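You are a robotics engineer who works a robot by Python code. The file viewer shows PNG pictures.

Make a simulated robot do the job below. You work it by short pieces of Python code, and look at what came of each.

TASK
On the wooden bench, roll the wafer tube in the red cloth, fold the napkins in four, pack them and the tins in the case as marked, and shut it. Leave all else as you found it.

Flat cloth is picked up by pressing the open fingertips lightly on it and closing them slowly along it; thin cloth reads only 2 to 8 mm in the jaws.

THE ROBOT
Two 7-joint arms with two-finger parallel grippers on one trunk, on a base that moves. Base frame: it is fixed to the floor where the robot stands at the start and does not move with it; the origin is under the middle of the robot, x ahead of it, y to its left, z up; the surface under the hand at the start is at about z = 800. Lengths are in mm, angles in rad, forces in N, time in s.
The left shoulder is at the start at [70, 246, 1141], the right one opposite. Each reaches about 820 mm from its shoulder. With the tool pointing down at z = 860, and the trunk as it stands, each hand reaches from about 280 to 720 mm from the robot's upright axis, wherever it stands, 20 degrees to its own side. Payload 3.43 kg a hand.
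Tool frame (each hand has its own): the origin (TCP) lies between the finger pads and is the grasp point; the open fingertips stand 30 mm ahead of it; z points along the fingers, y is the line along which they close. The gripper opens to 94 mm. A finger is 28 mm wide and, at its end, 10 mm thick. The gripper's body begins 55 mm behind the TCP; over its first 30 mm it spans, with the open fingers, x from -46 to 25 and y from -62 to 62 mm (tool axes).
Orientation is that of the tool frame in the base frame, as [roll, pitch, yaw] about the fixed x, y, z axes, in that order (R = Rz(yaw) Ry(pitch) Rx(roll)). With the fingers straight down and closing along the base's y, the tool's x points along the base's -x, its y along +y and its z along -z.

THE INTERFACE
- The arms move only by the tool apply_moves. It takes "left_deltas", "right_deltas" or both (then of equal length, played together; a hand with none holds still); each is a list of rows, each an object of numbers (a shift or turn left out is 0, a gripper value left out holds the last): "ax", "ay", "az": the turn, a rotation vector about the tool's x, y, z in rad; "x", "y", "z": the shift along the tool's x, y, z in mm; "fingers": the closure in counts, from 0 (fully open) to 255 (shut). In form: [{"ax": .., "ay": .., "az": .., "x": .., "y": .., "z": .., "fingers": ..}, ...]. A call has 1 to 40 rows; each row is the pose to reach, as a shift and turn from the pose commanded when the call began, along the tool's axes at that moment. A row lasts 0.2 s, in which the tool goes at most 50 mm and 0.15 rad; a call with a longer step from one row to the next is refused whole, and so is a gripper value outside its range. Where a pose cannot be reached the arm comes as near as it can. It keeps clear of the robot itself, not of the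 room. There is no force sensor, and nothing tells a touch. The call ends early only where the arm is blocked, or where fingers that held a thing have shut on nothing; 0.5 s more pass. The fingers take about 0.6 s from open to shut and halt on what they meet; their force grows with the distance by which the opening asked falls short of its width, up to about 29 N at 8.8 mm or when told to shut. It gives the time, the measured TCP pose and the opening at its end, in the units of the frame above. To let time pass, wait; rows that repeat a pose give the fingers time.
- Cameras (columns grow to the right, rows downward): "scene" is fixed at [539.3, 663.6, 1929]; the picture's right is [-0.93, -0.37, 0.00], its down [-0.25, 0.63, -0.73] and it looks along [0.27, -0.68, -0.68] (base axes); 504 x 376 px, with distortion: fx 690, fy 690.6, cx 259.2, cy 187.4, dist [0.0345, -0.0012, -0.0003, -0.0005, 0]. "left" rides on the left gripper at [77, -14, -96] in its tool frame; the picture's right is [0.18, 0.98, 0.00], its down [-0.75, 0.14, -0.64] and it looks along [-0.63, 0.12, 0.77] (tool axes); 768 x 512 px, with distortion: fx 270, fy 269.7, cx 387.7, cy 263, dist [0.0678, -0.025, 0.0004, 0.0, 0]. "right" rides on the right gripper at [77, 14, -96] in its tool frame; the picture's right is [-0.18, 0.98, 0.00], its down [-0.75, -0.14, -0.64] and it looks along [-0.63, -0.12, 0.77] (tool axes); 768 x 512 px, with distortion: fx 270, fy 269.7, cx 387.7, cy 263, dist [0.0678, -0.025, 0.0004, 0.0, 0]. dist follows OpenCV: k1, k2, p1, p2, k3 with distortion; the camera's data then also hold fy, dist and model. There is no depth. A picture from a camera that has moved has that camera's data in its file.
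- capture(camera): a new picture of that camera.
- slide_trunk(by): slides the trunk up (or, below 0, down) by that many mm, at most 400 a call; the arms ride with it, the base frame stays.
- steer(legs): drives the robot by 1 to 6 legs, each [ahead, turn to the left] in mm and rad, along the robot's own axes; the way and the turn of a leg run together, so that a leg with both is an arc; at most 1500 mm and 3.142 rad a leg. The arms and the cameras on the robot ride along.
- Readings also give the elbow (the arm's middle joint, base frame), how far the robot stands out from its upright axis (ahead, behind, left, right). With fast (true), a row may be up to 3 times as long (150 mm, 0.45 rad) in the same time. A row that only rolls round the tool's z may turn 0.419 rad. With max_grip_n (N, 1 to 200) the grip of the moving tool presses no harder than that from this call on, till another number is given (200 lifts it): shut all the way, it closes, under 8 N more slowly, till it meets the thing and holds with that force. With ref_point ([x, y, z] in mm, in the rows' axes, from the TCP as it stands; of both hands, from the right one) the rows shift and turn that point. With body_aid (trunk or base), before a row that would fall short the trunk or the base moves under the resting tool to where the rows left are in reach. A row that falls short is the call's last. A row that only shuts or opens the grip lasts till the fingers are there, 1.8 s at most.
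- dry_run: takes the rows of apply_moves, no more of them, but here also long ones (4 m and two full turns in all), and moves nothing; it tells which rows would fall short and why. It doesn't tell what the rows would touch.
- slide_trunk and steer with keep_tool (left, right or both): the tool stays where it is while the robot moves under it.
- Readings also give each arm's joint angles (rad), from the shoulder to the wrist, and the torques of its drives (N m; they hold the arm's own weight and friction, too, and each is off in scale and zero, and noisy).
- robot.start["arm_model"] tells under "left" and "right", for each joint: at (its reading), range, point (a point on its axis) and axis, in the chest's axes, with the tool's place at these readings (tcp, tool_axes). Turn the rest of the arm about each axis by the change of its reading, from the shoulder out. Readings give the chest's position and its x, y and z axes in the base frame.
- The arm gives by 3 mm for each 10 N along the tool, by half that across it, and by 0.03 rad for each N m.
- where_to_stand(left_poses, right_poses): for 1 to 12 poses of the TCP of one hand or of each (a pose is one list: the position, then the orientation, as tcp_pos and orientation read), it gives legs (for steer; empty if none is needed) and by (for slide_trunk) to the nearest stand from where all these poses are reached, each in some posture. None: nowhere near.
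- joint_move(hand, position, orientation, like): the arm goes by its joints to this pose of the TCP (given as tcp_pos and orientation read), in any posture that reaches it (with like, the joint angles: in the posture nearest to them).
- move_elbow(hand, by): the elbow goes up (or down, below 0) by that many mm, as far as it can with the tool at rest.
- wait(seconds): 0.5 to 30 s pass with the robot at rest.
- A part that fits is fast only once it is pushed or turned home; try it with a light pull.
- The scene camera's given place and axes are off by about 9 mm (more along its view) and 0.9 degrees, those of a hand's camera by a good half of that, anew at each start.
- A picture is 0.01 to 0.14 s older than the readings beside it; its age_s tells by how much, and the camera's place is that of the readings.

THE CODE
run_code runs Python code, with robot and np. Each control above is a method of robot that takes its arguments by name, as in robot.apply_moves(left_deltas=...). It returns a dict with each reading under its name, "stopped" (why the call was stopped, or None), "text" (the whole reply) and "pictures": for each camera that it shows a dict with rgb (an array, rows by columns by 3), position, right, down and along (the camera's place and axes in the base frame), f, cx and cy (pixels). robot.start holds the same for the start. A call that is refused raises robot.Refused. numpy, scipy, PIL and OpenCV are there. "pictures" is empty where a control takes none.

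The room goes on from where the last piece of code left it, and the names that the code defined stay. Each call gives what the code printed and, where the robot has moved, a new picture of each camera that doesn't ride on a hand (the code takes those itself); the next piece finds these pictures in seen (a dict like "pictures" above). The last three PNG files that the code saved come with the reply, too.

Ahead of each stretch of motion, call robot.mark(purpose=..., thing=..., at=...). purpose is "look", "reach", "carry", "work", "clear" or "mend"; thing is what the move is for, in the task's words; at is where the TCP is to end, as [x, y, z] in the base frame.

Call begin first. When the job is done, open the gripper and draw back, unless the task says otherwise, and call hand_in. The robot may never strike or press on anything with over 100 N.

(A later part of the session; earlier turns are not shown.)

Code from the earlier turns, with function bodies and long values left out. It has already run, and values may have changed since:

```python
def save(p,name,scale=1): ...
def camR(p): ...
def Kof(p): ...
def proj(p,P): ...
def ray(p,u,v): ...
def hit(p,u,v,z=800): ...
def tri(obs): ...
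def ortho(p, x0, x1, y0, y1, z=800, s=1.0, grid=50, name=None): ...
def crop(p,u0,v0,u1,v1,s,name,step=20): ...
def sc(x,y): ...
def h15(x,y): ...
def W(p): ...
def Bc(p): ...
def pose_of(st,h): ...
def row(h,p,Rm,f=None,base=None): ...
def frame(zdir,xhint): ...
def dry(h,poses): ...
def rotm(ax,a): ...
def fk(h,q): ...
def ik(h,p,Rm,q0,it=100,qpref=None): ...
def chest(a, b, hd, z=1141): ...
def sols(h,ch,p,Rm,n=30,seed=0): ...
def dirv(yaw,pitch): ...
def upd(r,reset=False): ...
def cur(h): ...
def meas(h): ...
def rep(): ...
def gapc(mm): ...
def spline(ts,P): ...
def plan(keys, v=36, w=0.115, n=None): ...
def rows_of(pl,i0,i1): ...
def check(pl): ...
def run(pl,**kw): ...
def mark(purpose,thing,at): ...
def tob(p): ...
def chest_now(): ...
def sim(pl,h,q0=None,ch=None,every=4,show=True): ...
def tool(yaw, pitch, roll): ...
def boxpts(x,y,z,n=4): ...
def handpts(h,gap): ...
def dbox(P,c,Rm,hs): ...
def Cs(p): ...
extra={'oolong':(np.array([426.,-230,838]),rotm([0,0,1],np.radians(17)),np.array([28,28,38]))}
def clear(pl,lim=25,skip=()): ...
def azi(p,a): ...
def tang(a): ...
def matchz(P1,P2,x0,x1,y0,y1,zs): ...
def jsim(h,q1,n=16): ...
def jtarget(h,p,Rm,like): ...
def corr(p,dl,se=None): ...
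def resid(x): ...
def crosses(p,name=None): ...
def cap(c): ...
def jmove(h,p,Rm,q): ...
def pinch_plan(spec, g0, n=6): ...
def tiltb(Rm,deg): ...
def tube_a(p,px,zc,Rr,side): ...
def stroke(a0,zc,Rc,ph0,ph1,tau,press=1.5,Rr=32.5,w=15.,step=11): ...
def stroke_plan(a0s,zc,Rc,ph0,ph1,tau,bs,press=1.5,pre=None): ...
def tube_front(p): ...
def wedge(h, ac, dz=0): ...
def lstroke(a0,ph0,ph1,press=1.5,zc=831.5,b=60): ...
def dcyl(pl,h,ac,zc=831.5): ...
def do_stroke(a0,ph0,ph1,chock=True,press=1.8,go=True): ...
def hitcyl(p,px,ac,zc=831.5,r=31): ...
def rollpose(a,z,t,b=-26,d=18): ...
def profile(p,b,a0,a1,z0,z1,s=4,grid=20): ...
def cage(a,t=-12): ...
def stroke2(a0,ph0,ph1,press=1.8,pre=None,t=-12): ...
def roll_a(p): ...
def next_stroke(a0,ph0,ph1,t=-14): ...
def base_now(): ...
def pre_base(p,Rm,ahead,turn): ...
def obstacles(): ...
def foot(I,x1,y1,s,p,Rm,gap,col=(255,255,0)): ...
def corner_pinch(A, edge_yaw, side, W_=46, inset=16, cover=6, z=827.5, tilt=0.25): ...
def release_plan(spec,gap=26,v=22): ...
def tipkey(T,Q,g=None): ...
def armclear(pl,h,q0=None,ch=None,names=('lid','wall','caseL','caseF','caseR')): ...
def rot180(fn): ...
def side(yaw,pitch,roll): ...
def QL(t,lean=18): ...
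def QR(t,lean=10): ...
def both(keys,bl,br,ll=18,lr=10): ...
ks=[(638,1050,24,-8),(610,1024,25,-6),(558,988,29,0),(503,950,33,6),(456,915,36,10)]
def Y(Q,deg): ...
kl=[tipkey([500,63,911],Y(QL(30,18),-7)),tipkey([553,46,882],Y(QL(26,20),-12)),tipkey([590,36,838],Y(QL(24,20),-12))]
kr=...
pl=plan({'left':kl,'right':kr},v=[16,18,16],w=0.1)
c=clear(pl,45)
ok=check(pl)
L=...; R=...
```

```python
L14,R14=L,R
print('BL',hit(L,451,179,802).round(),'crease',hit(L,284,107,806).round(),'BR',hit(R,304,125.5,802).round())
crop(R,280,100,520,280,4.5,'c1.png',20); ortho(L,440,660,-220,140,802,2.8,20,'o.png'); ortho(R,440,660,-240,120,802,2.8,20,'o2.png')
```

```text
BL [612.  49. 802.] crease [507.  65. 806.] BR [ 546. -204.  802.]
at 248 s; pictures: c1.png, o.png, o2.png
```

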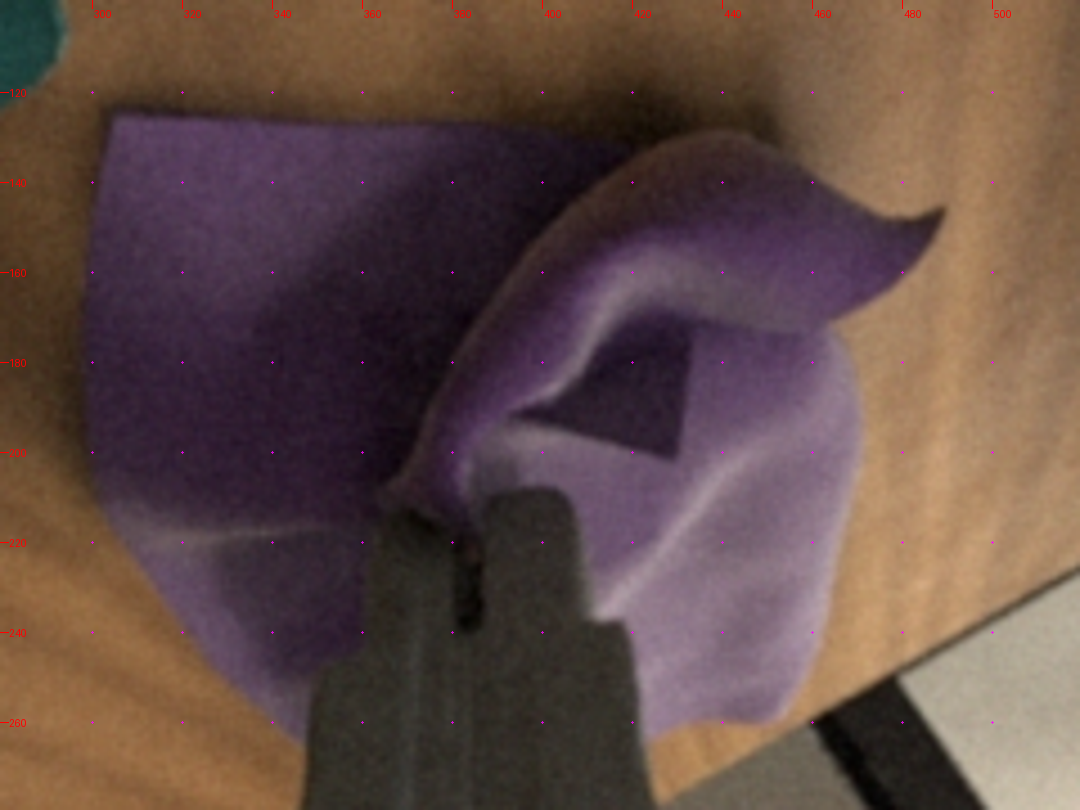

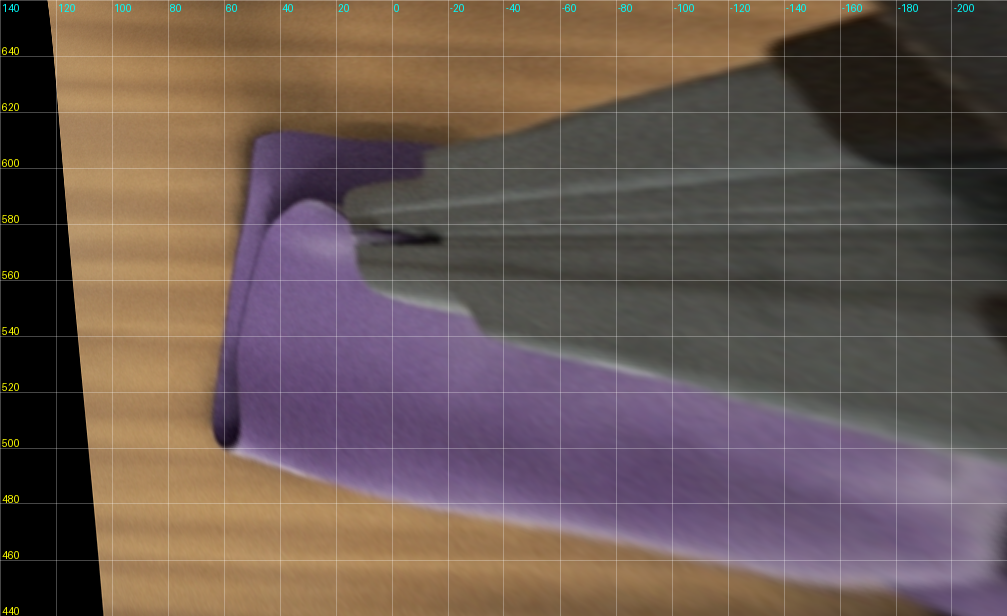

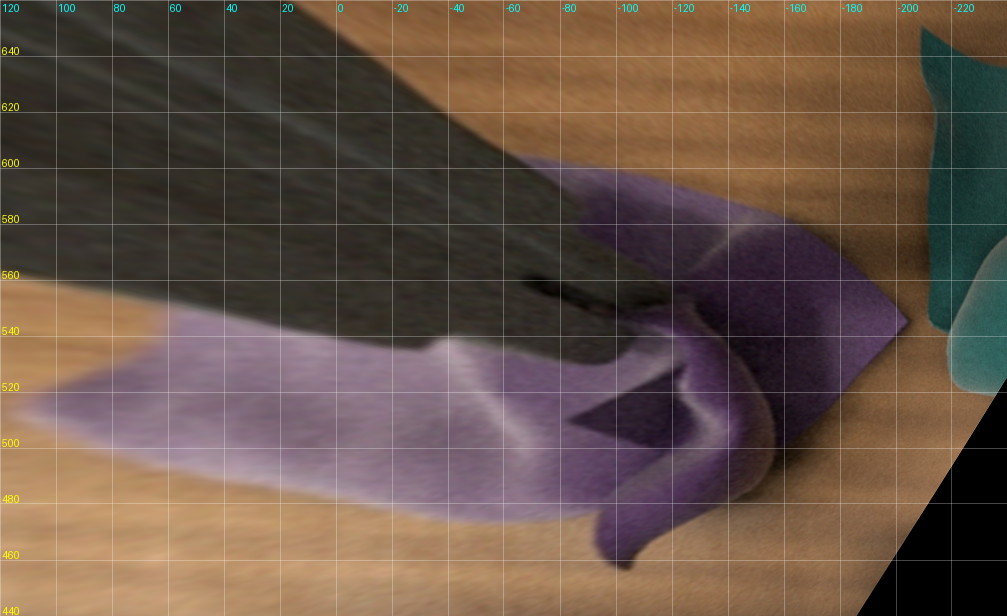

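```python
Ql=Y(QL(10,18),-10); Qr=Y(QR(18,22),-14)
pl=plan({'left':[tipkey([598,35,816],Ql)],'right':[tipkey([553,-156,818],Qr)]},v=10,w=0.09)
c=clear(pl,45); ok=check(pl)
if ok:
    mark('work','purple napkin',pl['left'][-1][0]); run(pl)
    pl=release_plan({'left':[tipkey([610,36,822],Y(QL(4,14),-10)),tipkey([606,42,880],Y(QL(0,8),-8)),tipkey([585,45,945],Y(QL(0,0),-8))],
                     'right':[tipkey([578,-166,820],Y(QR(16,18),-14)),tipkey([585,-165,872],Y(QR(8,8),-20)),tipkey([560,-150,940],Y(QR(0,0),-35))]},gap=22,v=20)
    c=clear(pl,45); ok=check(pl)
    if ok and min(v[0] for k,v in c.items() if 'fing' not in k)>10:
        mark('clear','purple napkin',pl['right'][-1][0]); run(pl); rep()
    L=cap('left'); R=cap('right'); S=cap('scene'); save(L,'L.png',1.5); save(R,'R.png',1.5)
```

```text
clear {('left', 'fing', 'bench'): (10.0, 2), ('left', 'body', 'roll'): (12.1, 1), ('right', 'fing', 'bench'): (9.9, 2), ('right', 'fing', 'teal'): (29.9, 2), ('right', 'body', 'teal'): (24.9, 2), ('right', 'cam', 'teal'): (34.4, 1), 'hands': (166, 2)}
3 rows: every row is in reach
clear {('left', 'fing', 'bench'): (8.1, 1), ('left', 'body', 'roll'): (14.2, 1), ('left', 'fing', 'roll'): (43.6, 3), ('right', 'fing', 'bench'): (6.5, 0), ('right', 'fing', 'teal'): (24.2, 3), ('right', 'body', 'teal'): (24.9, 1), ('right', 'cam', 'teal'): (35.5, 1), ('right', 'body', 'roll'): (36.2, 3), 'hands': (79, 10)}
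11 rows: every row is in reach
left p [584.5  44.9 974.8] cmd [585.  45. 975.] z [ 0.  0. -1.] x [0.14 0.99 0.  ] gap 21.8 q [ 2.7   0.22  0.54  2.18 -0.37 -0.89 -0.58] elb [ 414.  227. 1390.]
right p [ 560.5 -150.   969.4] cmd [ 560. -150.  970.] z [-0. -0. -1.] x [-0.57 -0.82  0.  ] gap 21.8 q [ 2.17  0.61  1.08  2.22 -0.83 -1.42  0.87] elb [ 488. -457. 1273.]
t 252.8 base [196. -68.] 0.1 chest [ 200.  -68. 1142.] stopped None
at 253 s; pictures: scene, L.png, R.png
```

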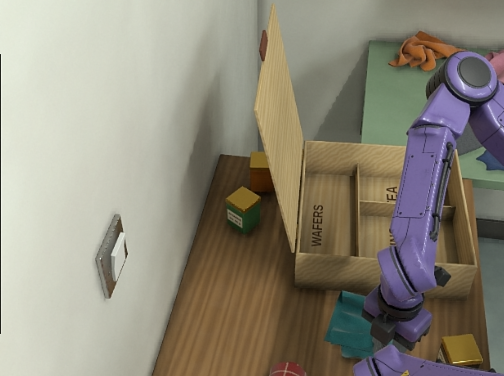

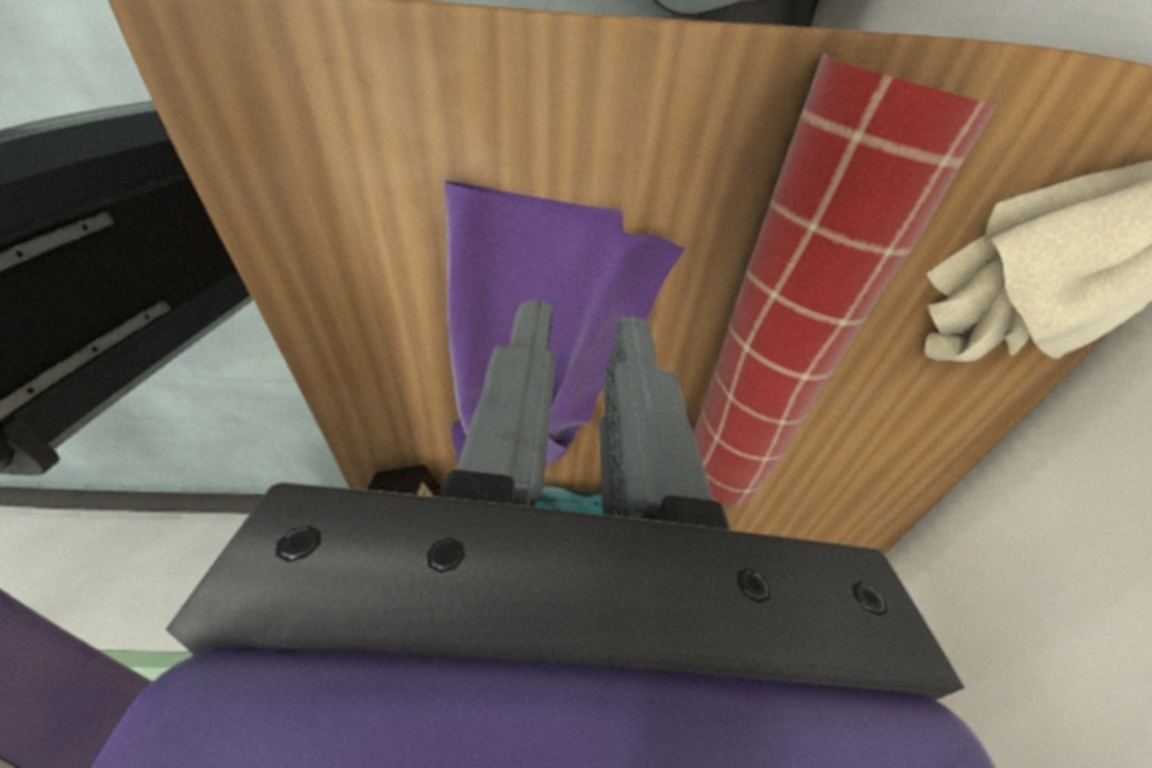

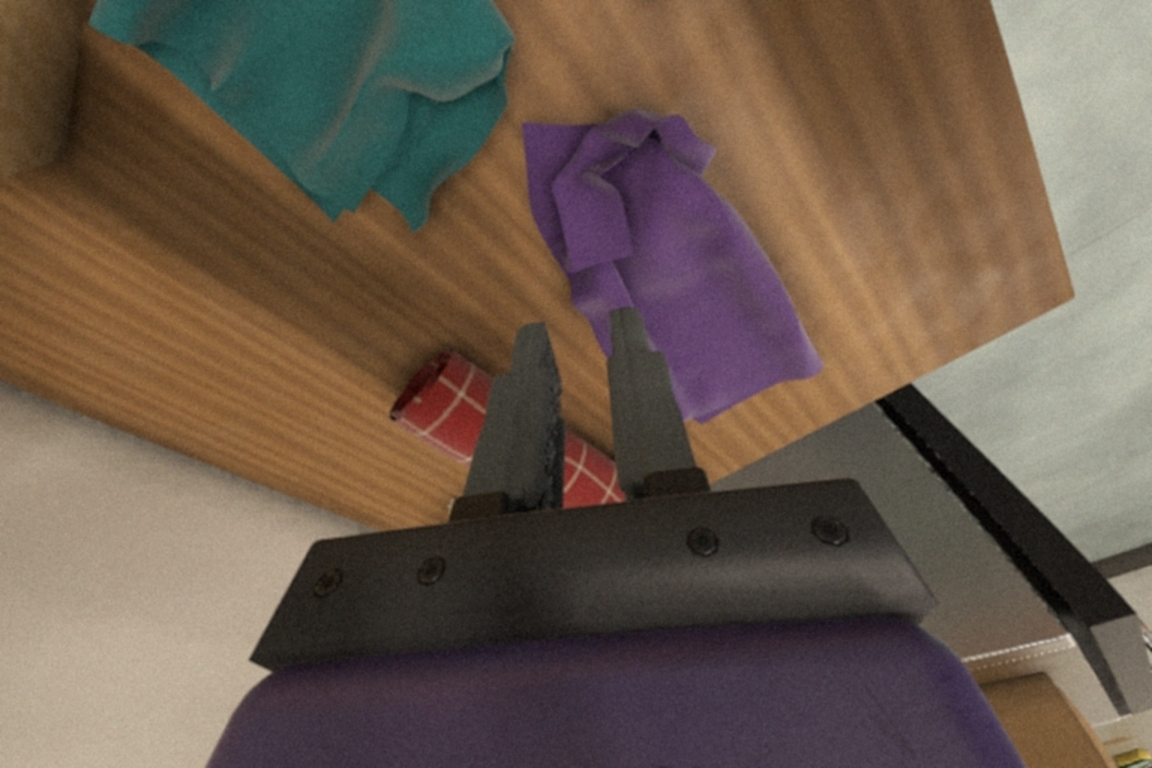

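```python
L15,R15=L,R
crop(R,330,60,560,290,4.5,'c1.png',10); ortho(L,440,660,-240,120,804,2.8,20,'o.png'); ortho(R,440,660,-240,120,806,2.8,20,'o2.png')
```

```text
at 253 s; pictures: c1.png, o.png, o2.png
```

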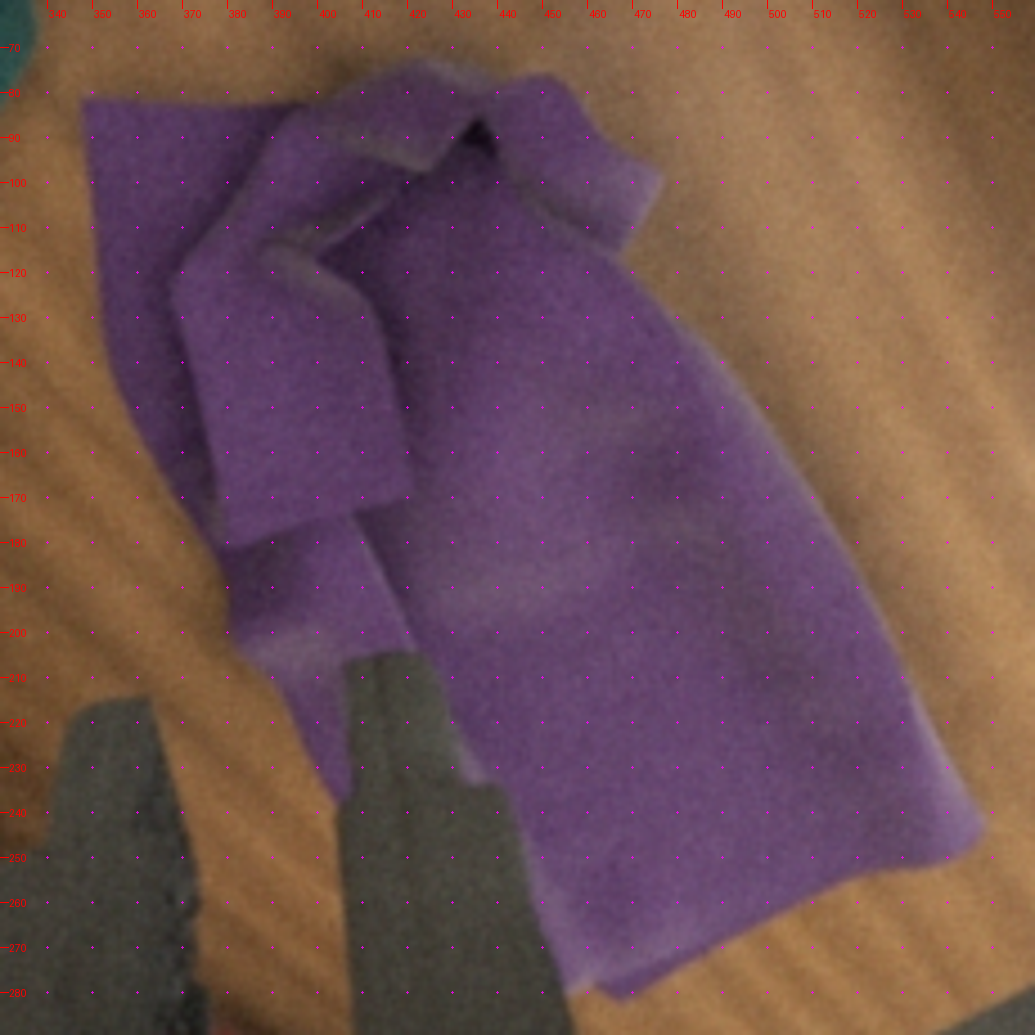

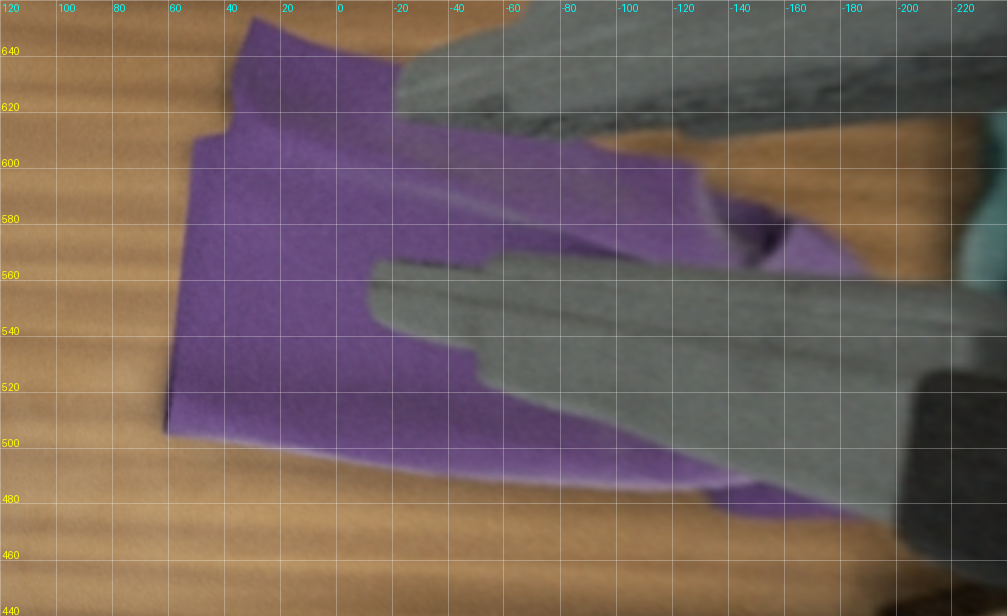

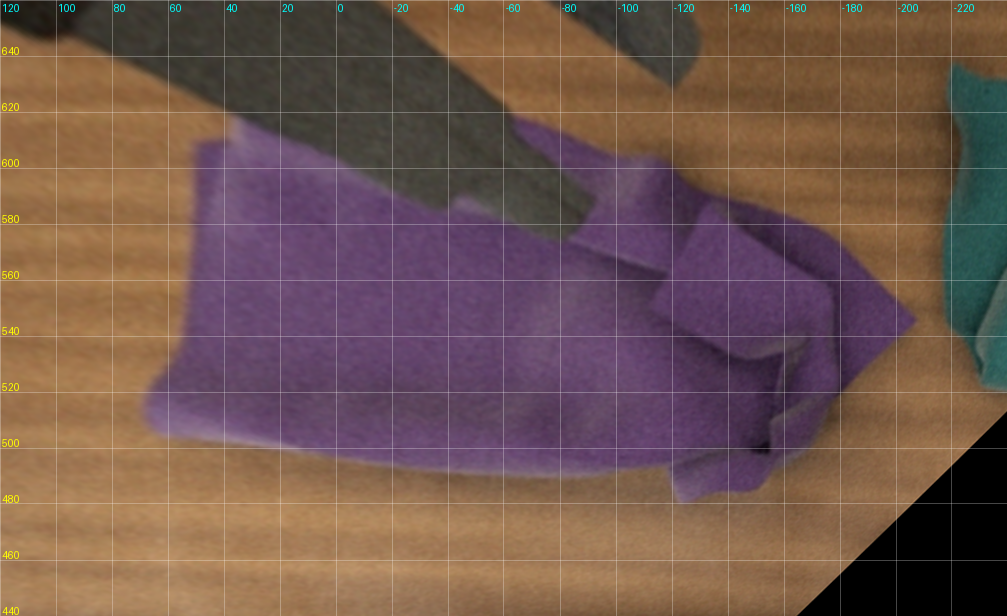

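```python
pL,QLp,nL=corner_pinch((649,32),-106,-1,W_=40,inset=17,cover=6); print(pL.round(),QLp.round(2),nL.round(2))
pl=plan({'left':[(pL+[-4,2,52],QLp,40)]},v=26)
c=clear(pl,45); ok=check(pl)
if ok:
    mark('mend','purple napkin',pl['left'][-1][0]); run(pl); rep()
L=cap('left'); L16=L; save(L,'L.png',1.5); crop(L,300,220,460,350,7,'c1.png',10)
I=ortho(L,540,700,-80,100,803,5,10); foot(I,700,100,5,pL,QLp,40); I.save('o.png')
```

```text
[619.  23. 828.] [[ 0.28  0.96  0.  ]
 [ 0.96 -0.28 -0.  ]
 [-0.    0.   -1.  ]] [-0.96  0.28 -0.  ]
clear {('left', 'fing', 'roll'): (36.8, 3)}
4 rows: every row is in reach
left p [615.3  24.6 879. ] cmd [615.3  24.8 879.5] z [ 0.  0. -1.] x [0.28 0.96 0.  ] gap 39.8 q [ 2.38  0.07  0.51  2.02 -0.58 -0.69 -0.66] elb [ 487.  185. 1335.]
right p [ 560.8 -149.8  969.3] cmd [ 560. -150.  970.] z [-0. -0. -1.] x [-0.57 -0.82  0.  ] gap 21.8 q [ 2.17  0.61  1.08  2.22 -0.83 -1.42  0.87] elb [ 488. -457. 1272.]
t 254.0 base [196. -68.] 0.1 chest [ 200.  -68. 1142.] stopped None
at 254 s; pictures: scene, L.png, c1.png, o.png
```

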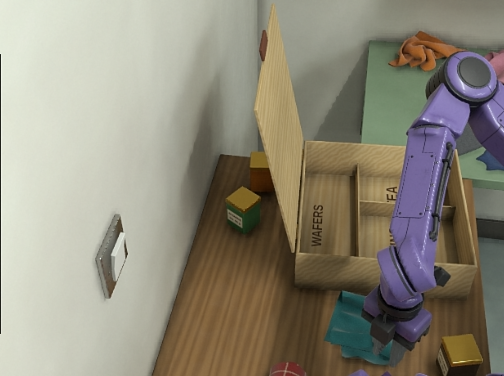

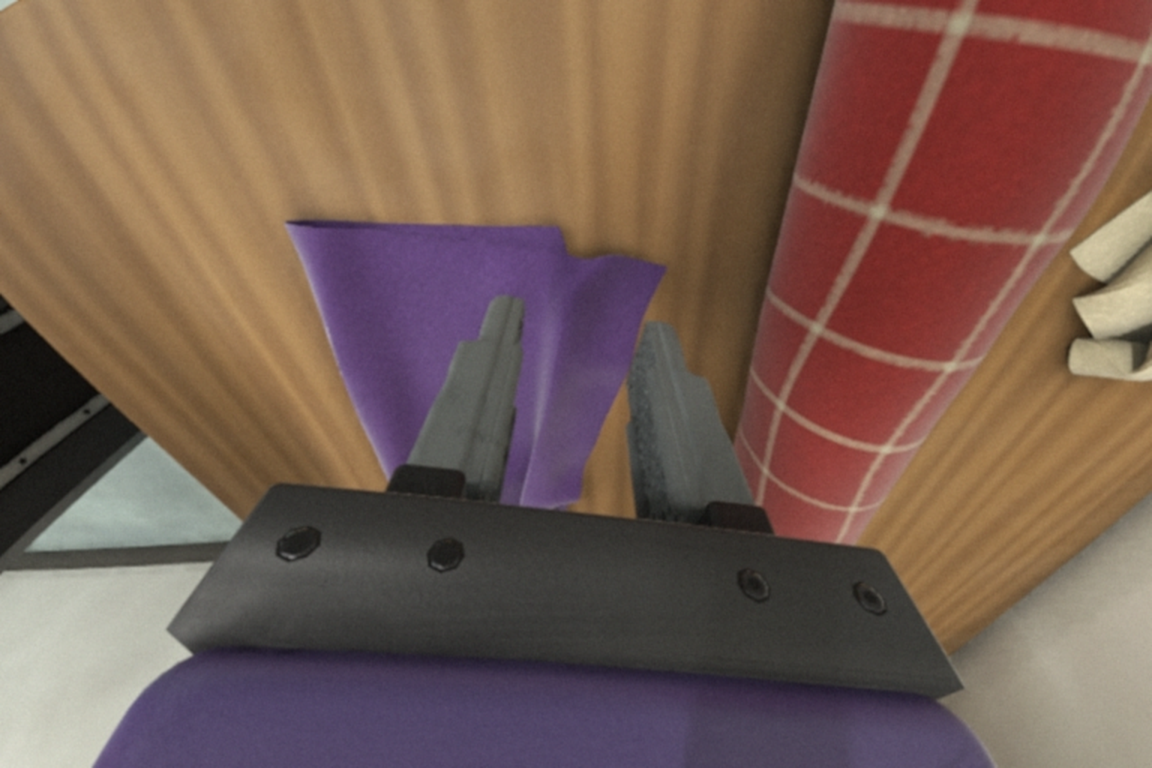

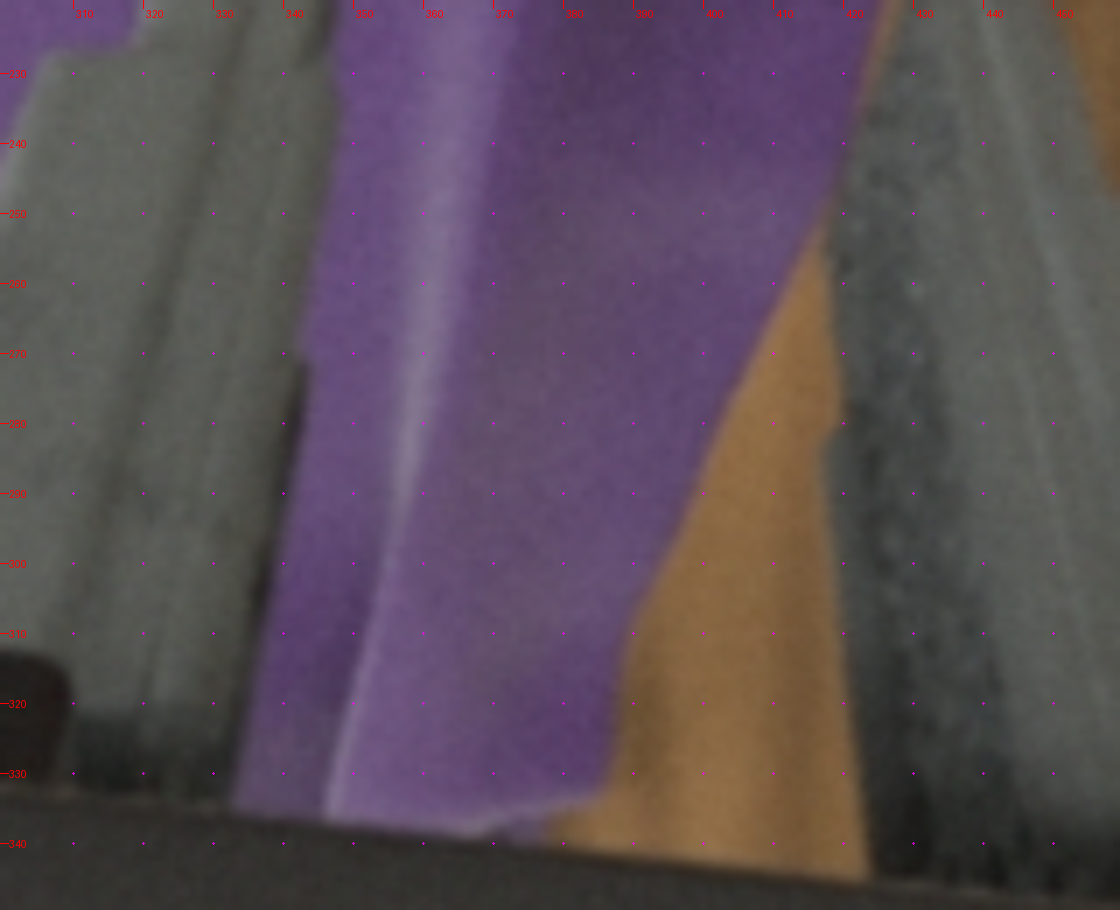

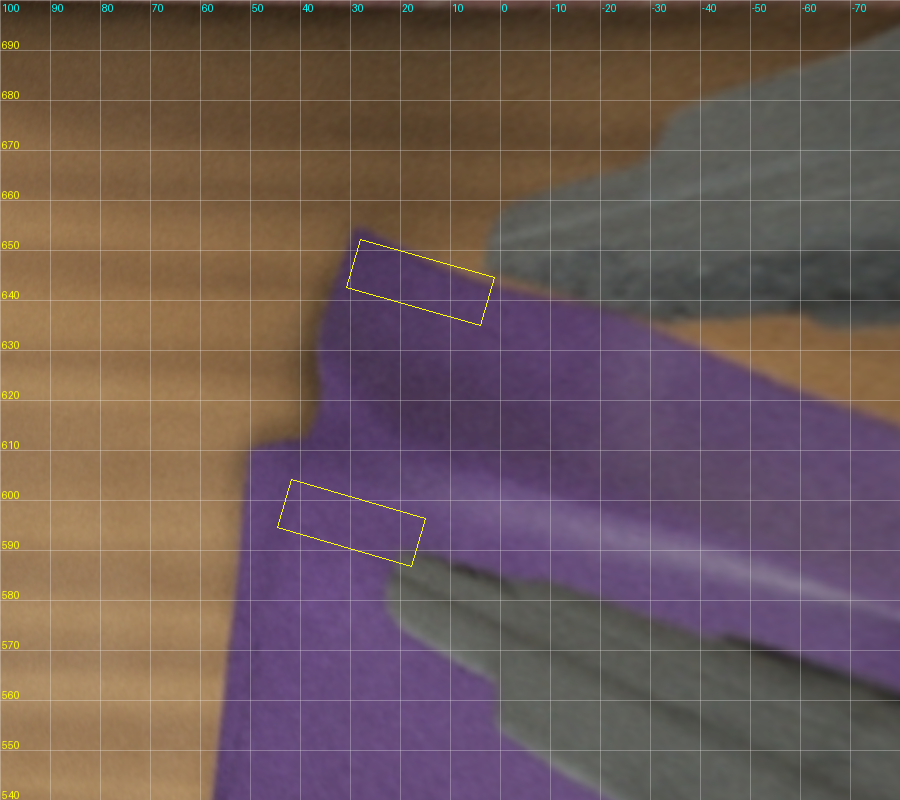

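```python
pL,QLp,nL=corner_pinch((653.5,29.5),-108,-1,W_=33,inset=16,cover=6); print(pL.round())
pl=plan({'left':[(pL+[0,0,14],QLp,33),(pL,QLp,33)]},v=[22,8])
c=clear(pl,45); ok=check(pl)
if ok:
    mark('mend','purple napkin',pL); run(pl); rep()
    run(pinch_plan({'left':nL*15},33,n=4),max_grip_n=25); rep()
L=cap('left'); save(L,'L.png',1.5)
```

```text
[627.  21. 828.]
clear {('left', 'fing', 'bench'): (-2.6, 3), ('left', 'fing', 'roll'): (25.6, 1), ('left', 'body', 'roll'): (16.8, 3)}
4 rows: every row is in reach
left p [626.8  20.6 831.7] cmd [627.2  21.2 827.5] z [ 0.  0. -1.] x [0.31 0.95 0.  ] gap 32.8 q [ 2.24  0.01  0.47  1.91 -0.65 -0.61 -0.7 ] elb [ 513.  168. 1301.]
right p [ 559.5 -149.9  969.8] cmd [ 560. -150.  970.] z [-0.  0. -1.] x [-0.57 -0.82  0.  ] gap 21.8 q [ 2.17  0.61  1.08  2.22 -0.83 -1.42  0.87] elb [ 488. -457. 1272.]
t 255.2 base [196. -68.] 0.1 chest [ 199.  -68. 1142.] stopped None
left p [614.4  25.  831.7] cmd [612.9  25.9 827.5] z [ 0.01 -0.   -1.  ] x [0.31 0.95 0.  ] gap 2.1 q [ 2.27  0.    0.46  1.97 -0.67 -0.56 -0.69] elb [ 509.  167. 1307.]
right p [ 560.1 -150.   969.5] cmd [ 560. -150.  970.] z [-0.  0. -1.] x [-0.57 -0.82  0.  ] gap 21.8 q [ 2.17  0.61  1.08  2.22 -0.83 -1.42  0.87] elb [ 488. -457. 1272.]
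t 256.6 base [196. -68.] 0.1 chest [ 199.  -69. 1142.] stopped None
at 257 s; pictures: scene, L.png
```

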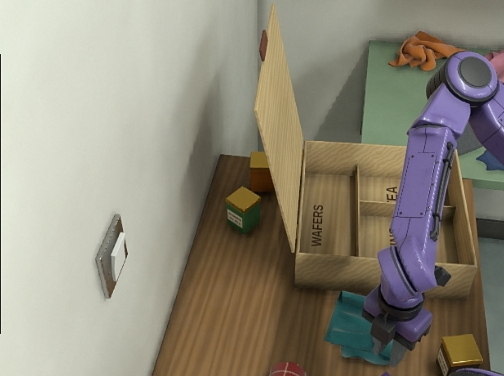

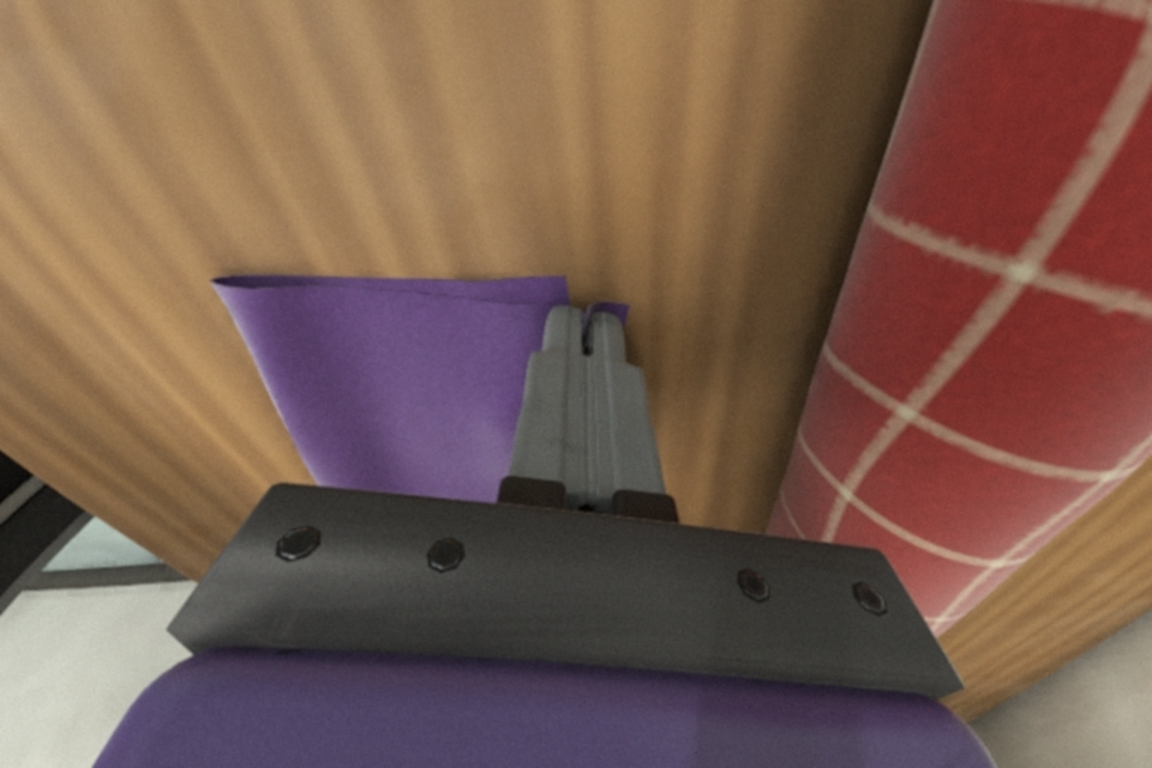

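```python
p,Q=cur('left'); Ql=Y(QL(-4,26),-18)
Qw=tool(178,90,0)
pl=plan({'left':[tipkey([612,26,806.5],Ql)],'right':[tipkey([552,-88,866],Qw,14)]},v=22,w=0.12)
c=clear(pl,45); ok=check(pl); sim(pl,'left')
if ok and c['hands'][0]>25:
    mark('mend','purple napkin',pl['right'][-1][0]); run(pl); rep()
    R=cap('right'); R16=R; save(R,'R.png',1.5); crop(R,150,40,420,260,4,'c1.png',10)
```

```text
clear {('left', 'fing', 'bench'): (-2.9, 1), ('left', 'body', 'roll'): (10.6, 8), ('left', 'cam', 'roll'): (33.0, 8), 'hands': (54, 6)}
9 rows: every row is in reach
0 [613.  27. 828.] [ 2.25  0.05  0.45  1.98 -0.69 -0.53 -0.73] [ 511.  181. 1303.] 0.0 0.0
4 [614.  34. 831.] [ 2.18  0.32  0.48  2.01 -0.72 -0.5  -0.92] [ 513.  256. 1280.] 0.0 0.0
8 [614.  39. 833.] [ 2.06  0.59  0.57  2.   -0.68 -0.54 -1.13] [ 500.  325. 1238.] 0.0 0.0
left p [614.3  39.9 835.2] cmd [614.3  39.1 833.4] z [-0.07 -0.43 -0.9 ] x [ 0.31  0.85 -0.43] gap 2.1 q [ 2.07  0.58  0.56  2.   -0.68 -0.54 -1.13] elb [ 500.  326. 1240.]
right p [552.3 -87.3 896.2] cmd [552. -88. 896.] z [-0.  0. -1.] x [-1.    0.04  0.  ] gap 15.9 q [ 2.16  0.22  0.92  2.09 -0.94 -1.05  1.87] elb [ 520. -354. 1287.]
t 259.2 base [196. -68.] 0.1 chest [ 200.  -68. 1143.] stopped None
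at 259 s; pictures: scene, R.png, c1.png
```

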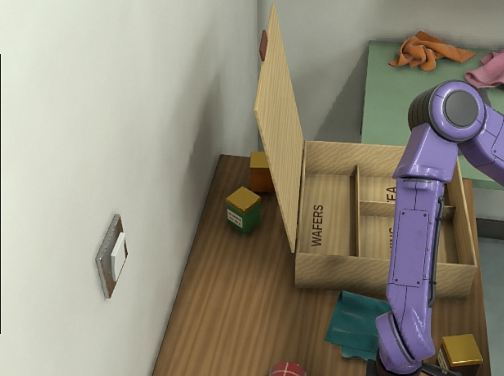

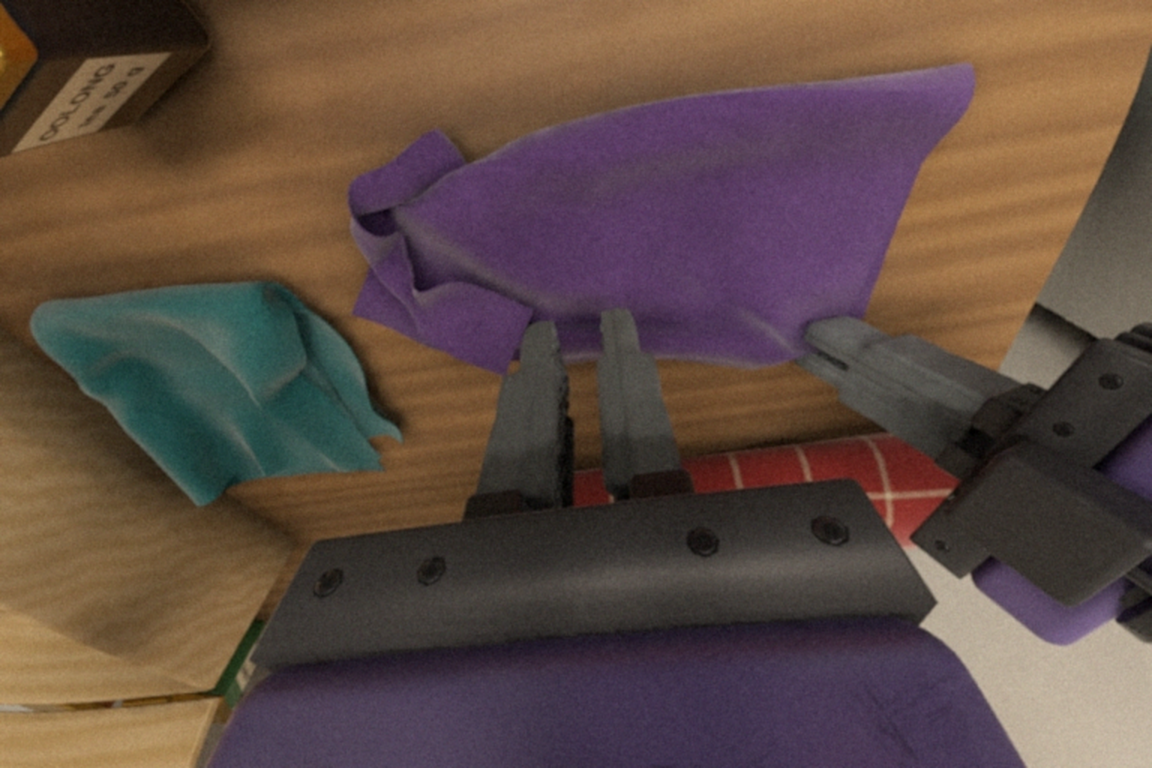

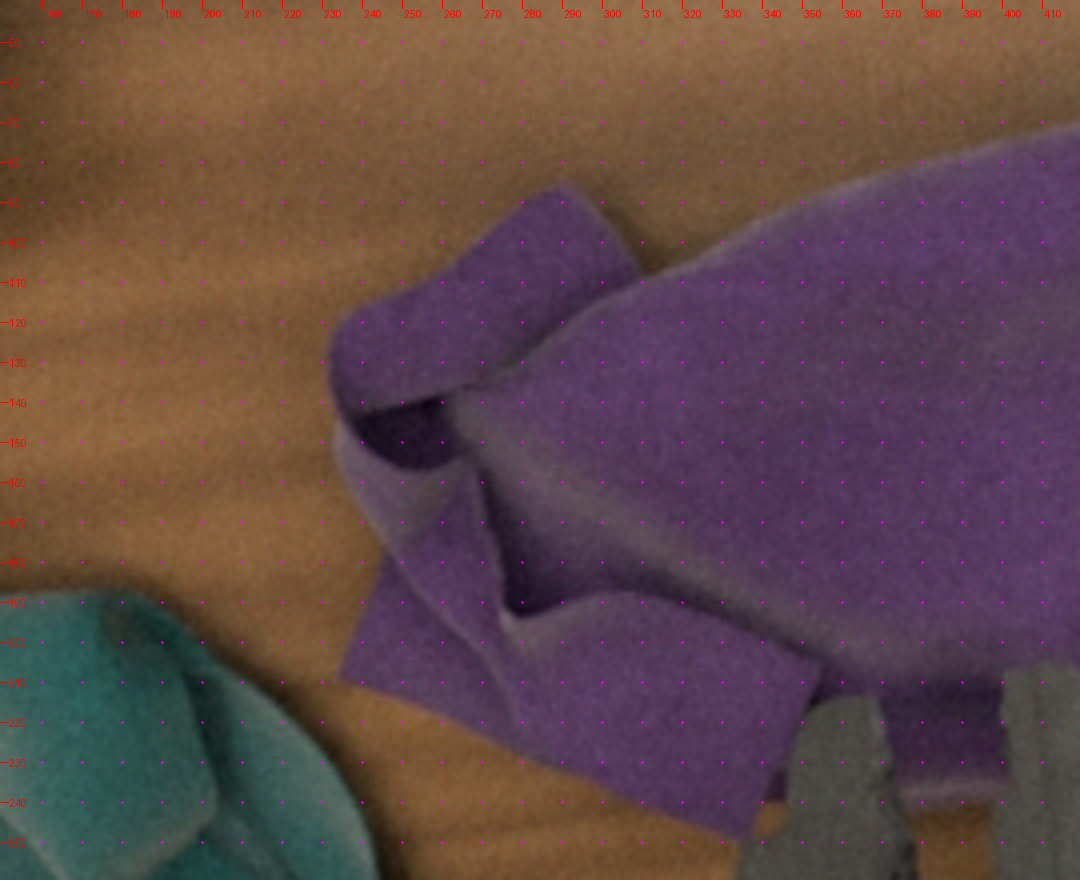

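```python
for a,b in [((421,168),(355,205)),((380,181),(336,249)),((388,116),(277,196)),((425,96),(267,153)),((476,99),(290,84)),((348,82),(235,209)),((452,76),(236,118)),((413,128),(305,187)),((368,123),(281,226))]:
    print(a,tri([(R15,*a),(R16,*b)]))
```

```text
(421, 168) (array([ 553.03, -114.15,  817.82]), [6.0, 6.0])
(380, 181) (array([ 584.08, -136.76,  826.37]), [3.7, 3.7])
(388, 116) (array([ 541.47, -167.59,  810.52]), [1.9, 1.9])
(425, 96) (array([ 510.72, -156.92,  815.57]), [2.4, 2.4])
(476, 99) (array([ 482.01, -126.03,  814.16]), [0.6, 0.6])
(348, 82) (array([ 547.26, -206.67,  805.15]), [1.5, 1.5])
(452, 76) (array([ 488.25, -155.76,  831.44]), [1.4, 1.4])
(413, 128) (array([ 535.31, -144.79,  813.26]), [5.0, 5.0])
(368, 123) (array([ 559.64, -175.14,  815.24]), [5.5, 5.5])
at 259 s; pictures: none, as the robot has not moved
```

```python
Ql=Y(QL(-8,24),-16)
pl=plan({'left':[tipkey([609,30,810],Ql),tipkey([605,36,810],Ql),tipkey([598,62,810],Ql),tipkey([594,76,810],Ql)],
         'right':[tipkey([546,-70,818],Qw,12),tipkey([545,-72,804.5],Qw,12),tipkey([548,-125,804],Qw,12),tipkey([556,-168,803.5],Qw,12)]},v=[24,8,12,12])
c=clear(pl,45); ok=check(pl)
if ok and c['hands'][0]>25:
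    mark('mend','purple napkin',pl['right'][-1][0]); run(pl); rep()
    R=cap('right'); R17=R; save(R,'R.png',1.5); ortho(R,440,660,-260,100,804,2.8,20,'o2.png')
```

```text
clear {('left', 'fing', 'bench'): (0.7, 0), ('left', 'body', 'roll'): (14.4, 0), ('left', 'cam', 'roll'): (37.4, 0), ('right', 'fing', 'bench'): (3.5, 13), ('right', 'fing', 'teal'): (29.5, 13), ('right', 'cam', 'oolong'): (43.0, 13), 'hands': (35, 2)}
14 rows: every row is in reach
left p [593.7  89.1 836.6] cmd [593.7  88.8 837.1] z [ 0.01 -0.43 -0.91] x [ 0.31  0.86 -0.4 ] gap 2.1 q [ 2.23  0.69  0.37  2.16 -0.82 -0.41 -1.15] elb [ 469.  354. 1261.]
right p [ 556.9 -166.6  833.6] cmd [ 556.  -168.   833.5] z [-0. -0. -1.] x [-1.    0.03  0.  ] gap 12.3 q [ 2.11  0.36  0.68  2.18 -1.22 -0.88  1.8 ] elb [ 521. -397. 1264.]
t 262.5 base [196. -68.] 0.1 chest [ 200.  -68. 1142.] stopped None
at 263 s; pictures: scene, R.png, o2.png
```

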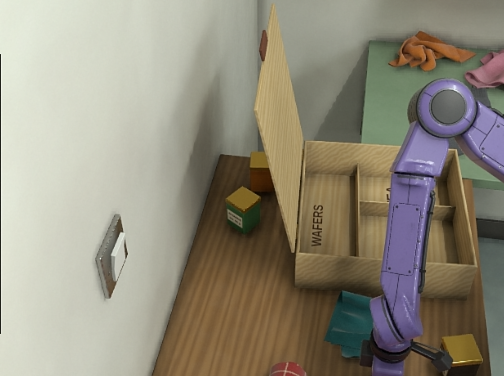

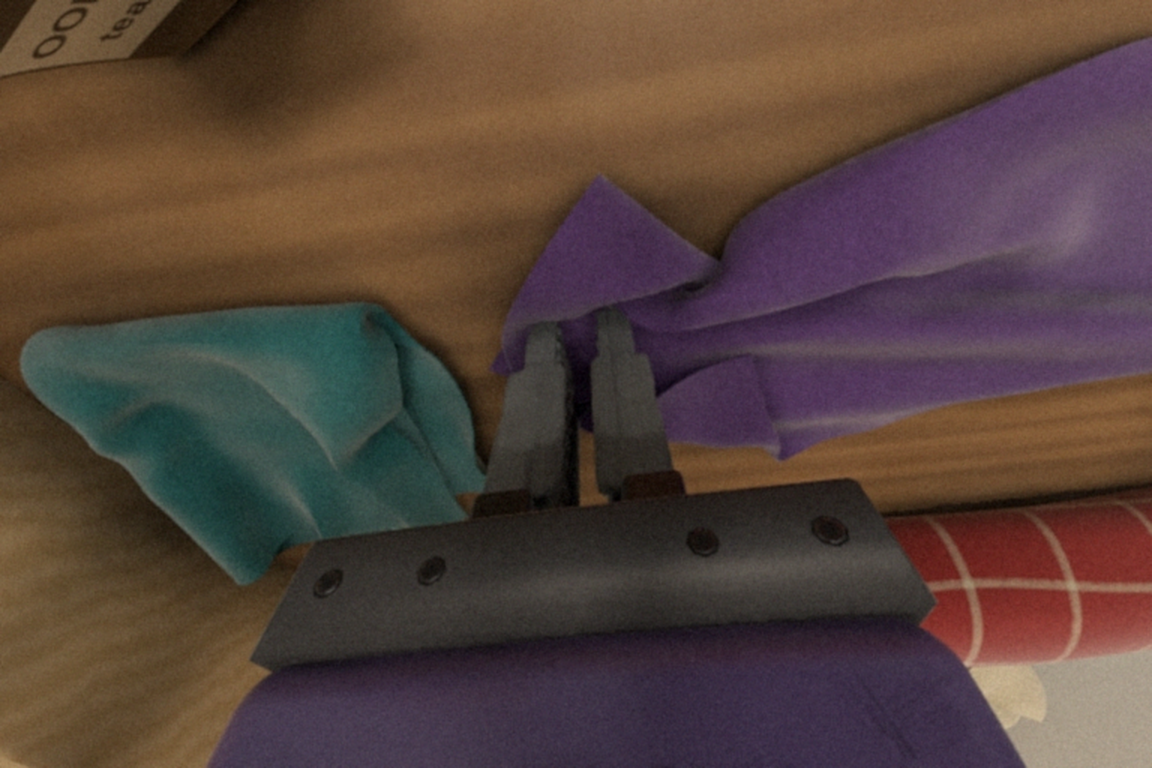

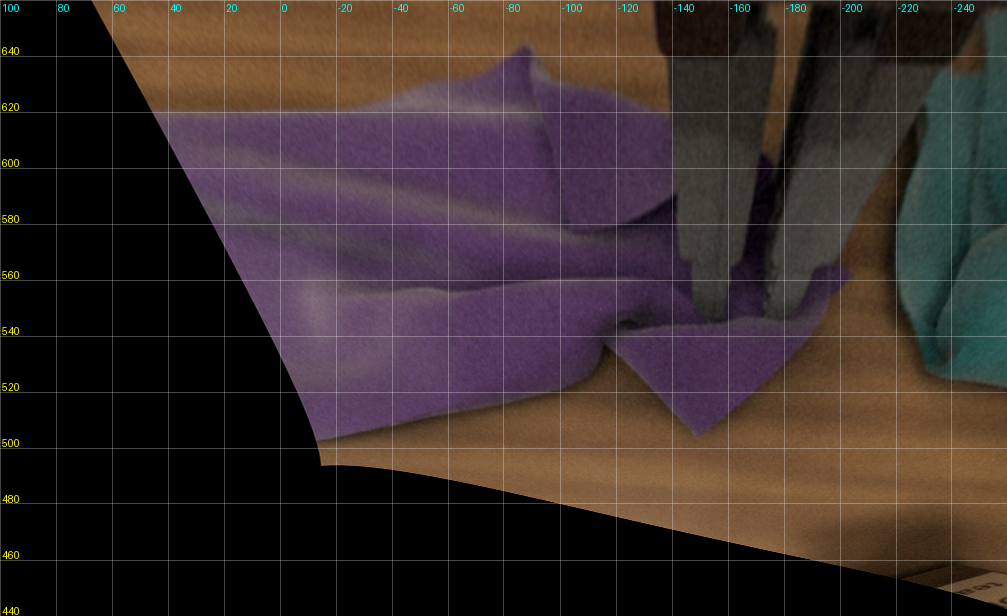

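```python
pl=plan({'left':[tipkey([592,72,822],Y(QL(-6,22),-14)),tipkey([588,20,960],Y(QL(0,16),-6)),tipkey([595,-25,1185],QL(-10,18))],
         'right':[tipkey([558,-172,850],Qw,24),tipkey([568,-215,930],tool(35,64,180),50),tipkey([590,-250,1000],tool(86,22,180),60)]},v=[16,30,30],w=0.135)
c=clear(pl,45); ok=check(pl); sim(pl,'left'); sim(pl,'right'); armclear(pl,'right')
if ok and c['hands'][0]>25 and min(v[0] for k,v in c.items() if 'fing' not in k)>12:
    mark('mend','purple napkin',pl['left'][-1][0]); run(pl); rep()
    R=cap('right'); L=cap('left'); S=cap('scene'); R18,L18,S18=R,L,S; save(R,'R.png',1.5); save(L,'L.png',1.5)
```

```text
clear {('left', 'fing', 'bench'): (5.6, 0), ('left', 'body', 'roll'): (36.0, 0), ('right', 'fing', 'bench'): (15.2, 0), ('right', 'fing', 'teal'): (27.2, 0), ('right', 'cam', 'caseL'): (43.4, 17), 'hands': (162, 5)}
18 rows: right hand would fall short: row 8, 9, 10, 11, 12, 13, 14, 15, 16, 17, 18 (row 8: joint 4 at its end (1 is at the shoulder); short by 15.0 mm and 0.122 rad; another posture of the arm reaches the last pose; with body_aid the robot looks for a place from which the rows are in reach)
0 [593.  88. 840.] [ 2.25  0.66  0.36  2.16 -0.81 -0.41 -1.12] [ 469.  348. 1267.] 0.0 0.0
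4 [591.  70. 881.] [ 2.39  0.55  0.39  2.21 -0.69 -0.49 -0.94] [ 461.  320. 1308.] 0.0 0.0
8 [589.  28. 989.] [ 2.64  0.46  0.56  2.19 -0.35 -0.83 -0.69] [ 419.  294. 1362.] 0.0 0.0
12 [ 589.    3. 1106.] [ 2.86  0.48  0.69  2.11 -0.13 -1.08 -0.54] [ 365.  297. 1390.] 0.0 0.0
16 [ 590.  -14. 1203.] [ 2.95  0.49  0.82  1.94 -0.02 -1.31 -0.38] [ 340.  295. 1399.] 0.1 0.0
17 [ 590.  -16. 1213.] [ 2.95  0.5   0.84  1.93 -0.04 -1.32 -0.35] [ 339.  297. 1398.] 0.0 0.0
0 [ 557. -169.  845.] [ 2.14  0.38  0.69  2.2  -1.19 -0.9   1.79] [ 515. -404. 1272.] 0.0 0.0
4 [ 558. -184.  909.] [ 2.34  0.56  0.71  2.38 -1.26 -0.95  1.64] [ 469. -452. 1303.] 0.0 0.0
8 [ 557. -223.  957.] [ 2.6   1.07  0.51  2.49 -1.54 -0.97  1.14] [ 371. -561. 1258.] 61.9 0.13
12 [ 569. -253.  988.] [ 2.74  1.92  0.38  2.49 -1.22 -1.25  0.16] [ 262. -590. 1049.] 22.1 0.05
16 [ 586. -275. 1009.] [ 2.88  2.1   0.3   2.26 -0.68 -1.42 -0.53] [ 263. -569. 1001.] 0.0 0.0
17 [ 588. -278. 1011.] [ 2.95  2.12  0.23  2.19 -0.56 -1.49 -0.64] [ 272. -565.  994.] 0.0 0.0
arm right {'caseF': (60, 17)} q end [ 2.95  2.12  0.23  2.19 -0.56 -1.49 -0.64]
at 263 s; pictures: scene
```

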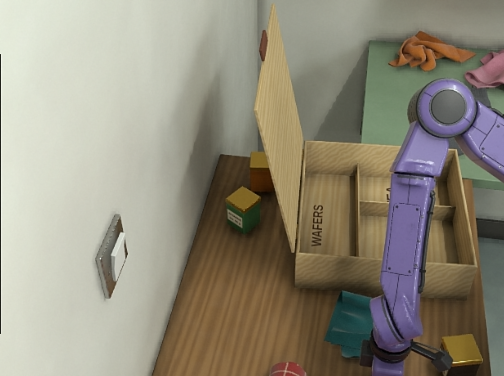

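```python
pl=plan({'left':[tipkey([592,72,822],Y(QL(-6,22),-14)),tipkey([595,20,970],Y(QL(0,16),-6)),tipkey([610,-25,1185],QL(-10,18))],
         'right':[tipkey([562,-172,850],tool(10,90,180),24),tipkey([605,-200,925],tool(75,78,180),50),tipkey([615,-235,995],tool(88,28,180),60)]},v=[16,30,30],w=0.135)
c=clear(pl,45); ok=check(pl); sim(pl,'right',every=3); armclear(pl,'right')
if ok and c['hands'][0]>25 and min(v[0] for k,v in c.items() if 'fing' not in k)>12:
    mark('mend','purple napkin',pl['left'][-1][0]); run(pl); rep()
    R=cap('right'); L=cap('left'); S=cap('scene'); R18,L18,S18=R,L,S; save(R,'R.png',1.5); save(L,'L.png',1.5)
```

```text
clear {('left', 'fing', 'bench'): (5.7, 0), ('left', 'body', 'roll'): (36.2, 0), ('right', 'fing', 'bench'): (15.8, 0), ('right', 'fing', 'teal'): (25.9, 2), 'hands': (149, 7)}
20 rows: every row is in reach
0 [ 557. -169.  846.] [ 2.14  0.39  0.7   2.2  -1.19 -0.91  1.72] [ 515. -406. 1270.] 0.0 0.0
3 [ 565. -174.  891.] [ 2.21  0.51  0.77  2.24 -1.08 -1.04  1.41] [ 494. -438. 1281.] 0.0 0.0
6 [ 580. -184.  918.] [ 2.22  0.67  0.83  2.26 -1.08 -1.11  0.98] [ 475. -476. 1270.] 0.0 0.0
9 [ 597. -196.  940.] [ 2.19  0.82  0.89  2.24 -1.04 -1.18  0.51] [ 456. -510. 1251.] 0.0 0.0
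12 [ 605. -212.  962.] [ 2.15  1.03  0.97  2.25 -0.98 -1.19  0.07] [ 423. -549. 1221.] 0.0 0.0
15 [ 610. -237.  987.] [ 2.07  1.32  1.04  2.24 -0.79 -1.1  -0.39] [ 363. -588. 1174.] 0.0 0.0
18 [ 614. -258. 1006.] [ 1.97  1.47  1.07  2.15 -0.42 -1.07 -0.9 ] [ 327. -600. 1150.] 0.0 0.0
19 [ 614. -261. 1009.] [ 1.93  1.49  1.07  2.12 -0.27 -1.08 -1.07] [ 323. -600. 1146.] 0.0 0.0
arm right {} q end [ 1.93  1.49  1.07  2.12 -0.27 -1.08 -1.07]
left p [ 604.5  -15.6 1212.7] cmd [ 605.   -15.7 1213.1] z [ 0.16 -0.31 -0.94] x [ 0.05  0.95 -0.31] gap 2.1 q [ 2.71  0.61  1.07  1.89 -0.23 -1.44 -0.14] elb [ 387.  322. 1365.]
right p [ 614.9 -260.6 1008.8] cmd [ 614.1 -261.5 1009.1] z [ 0.03  0.88 -0.47] x [-0.02 -0.47 -0.88] gap 60.5 q [ 1.95  1.48  1.05  2.12 -0.26 -1.08 -1.08] elb [ 325. -601. 1147.]
t 267.4 base [196. -68.] 0.1 chest [ 200.  -68. 1142.] stopped None
at 268 s; pictures: scene, R.png, L.png
```

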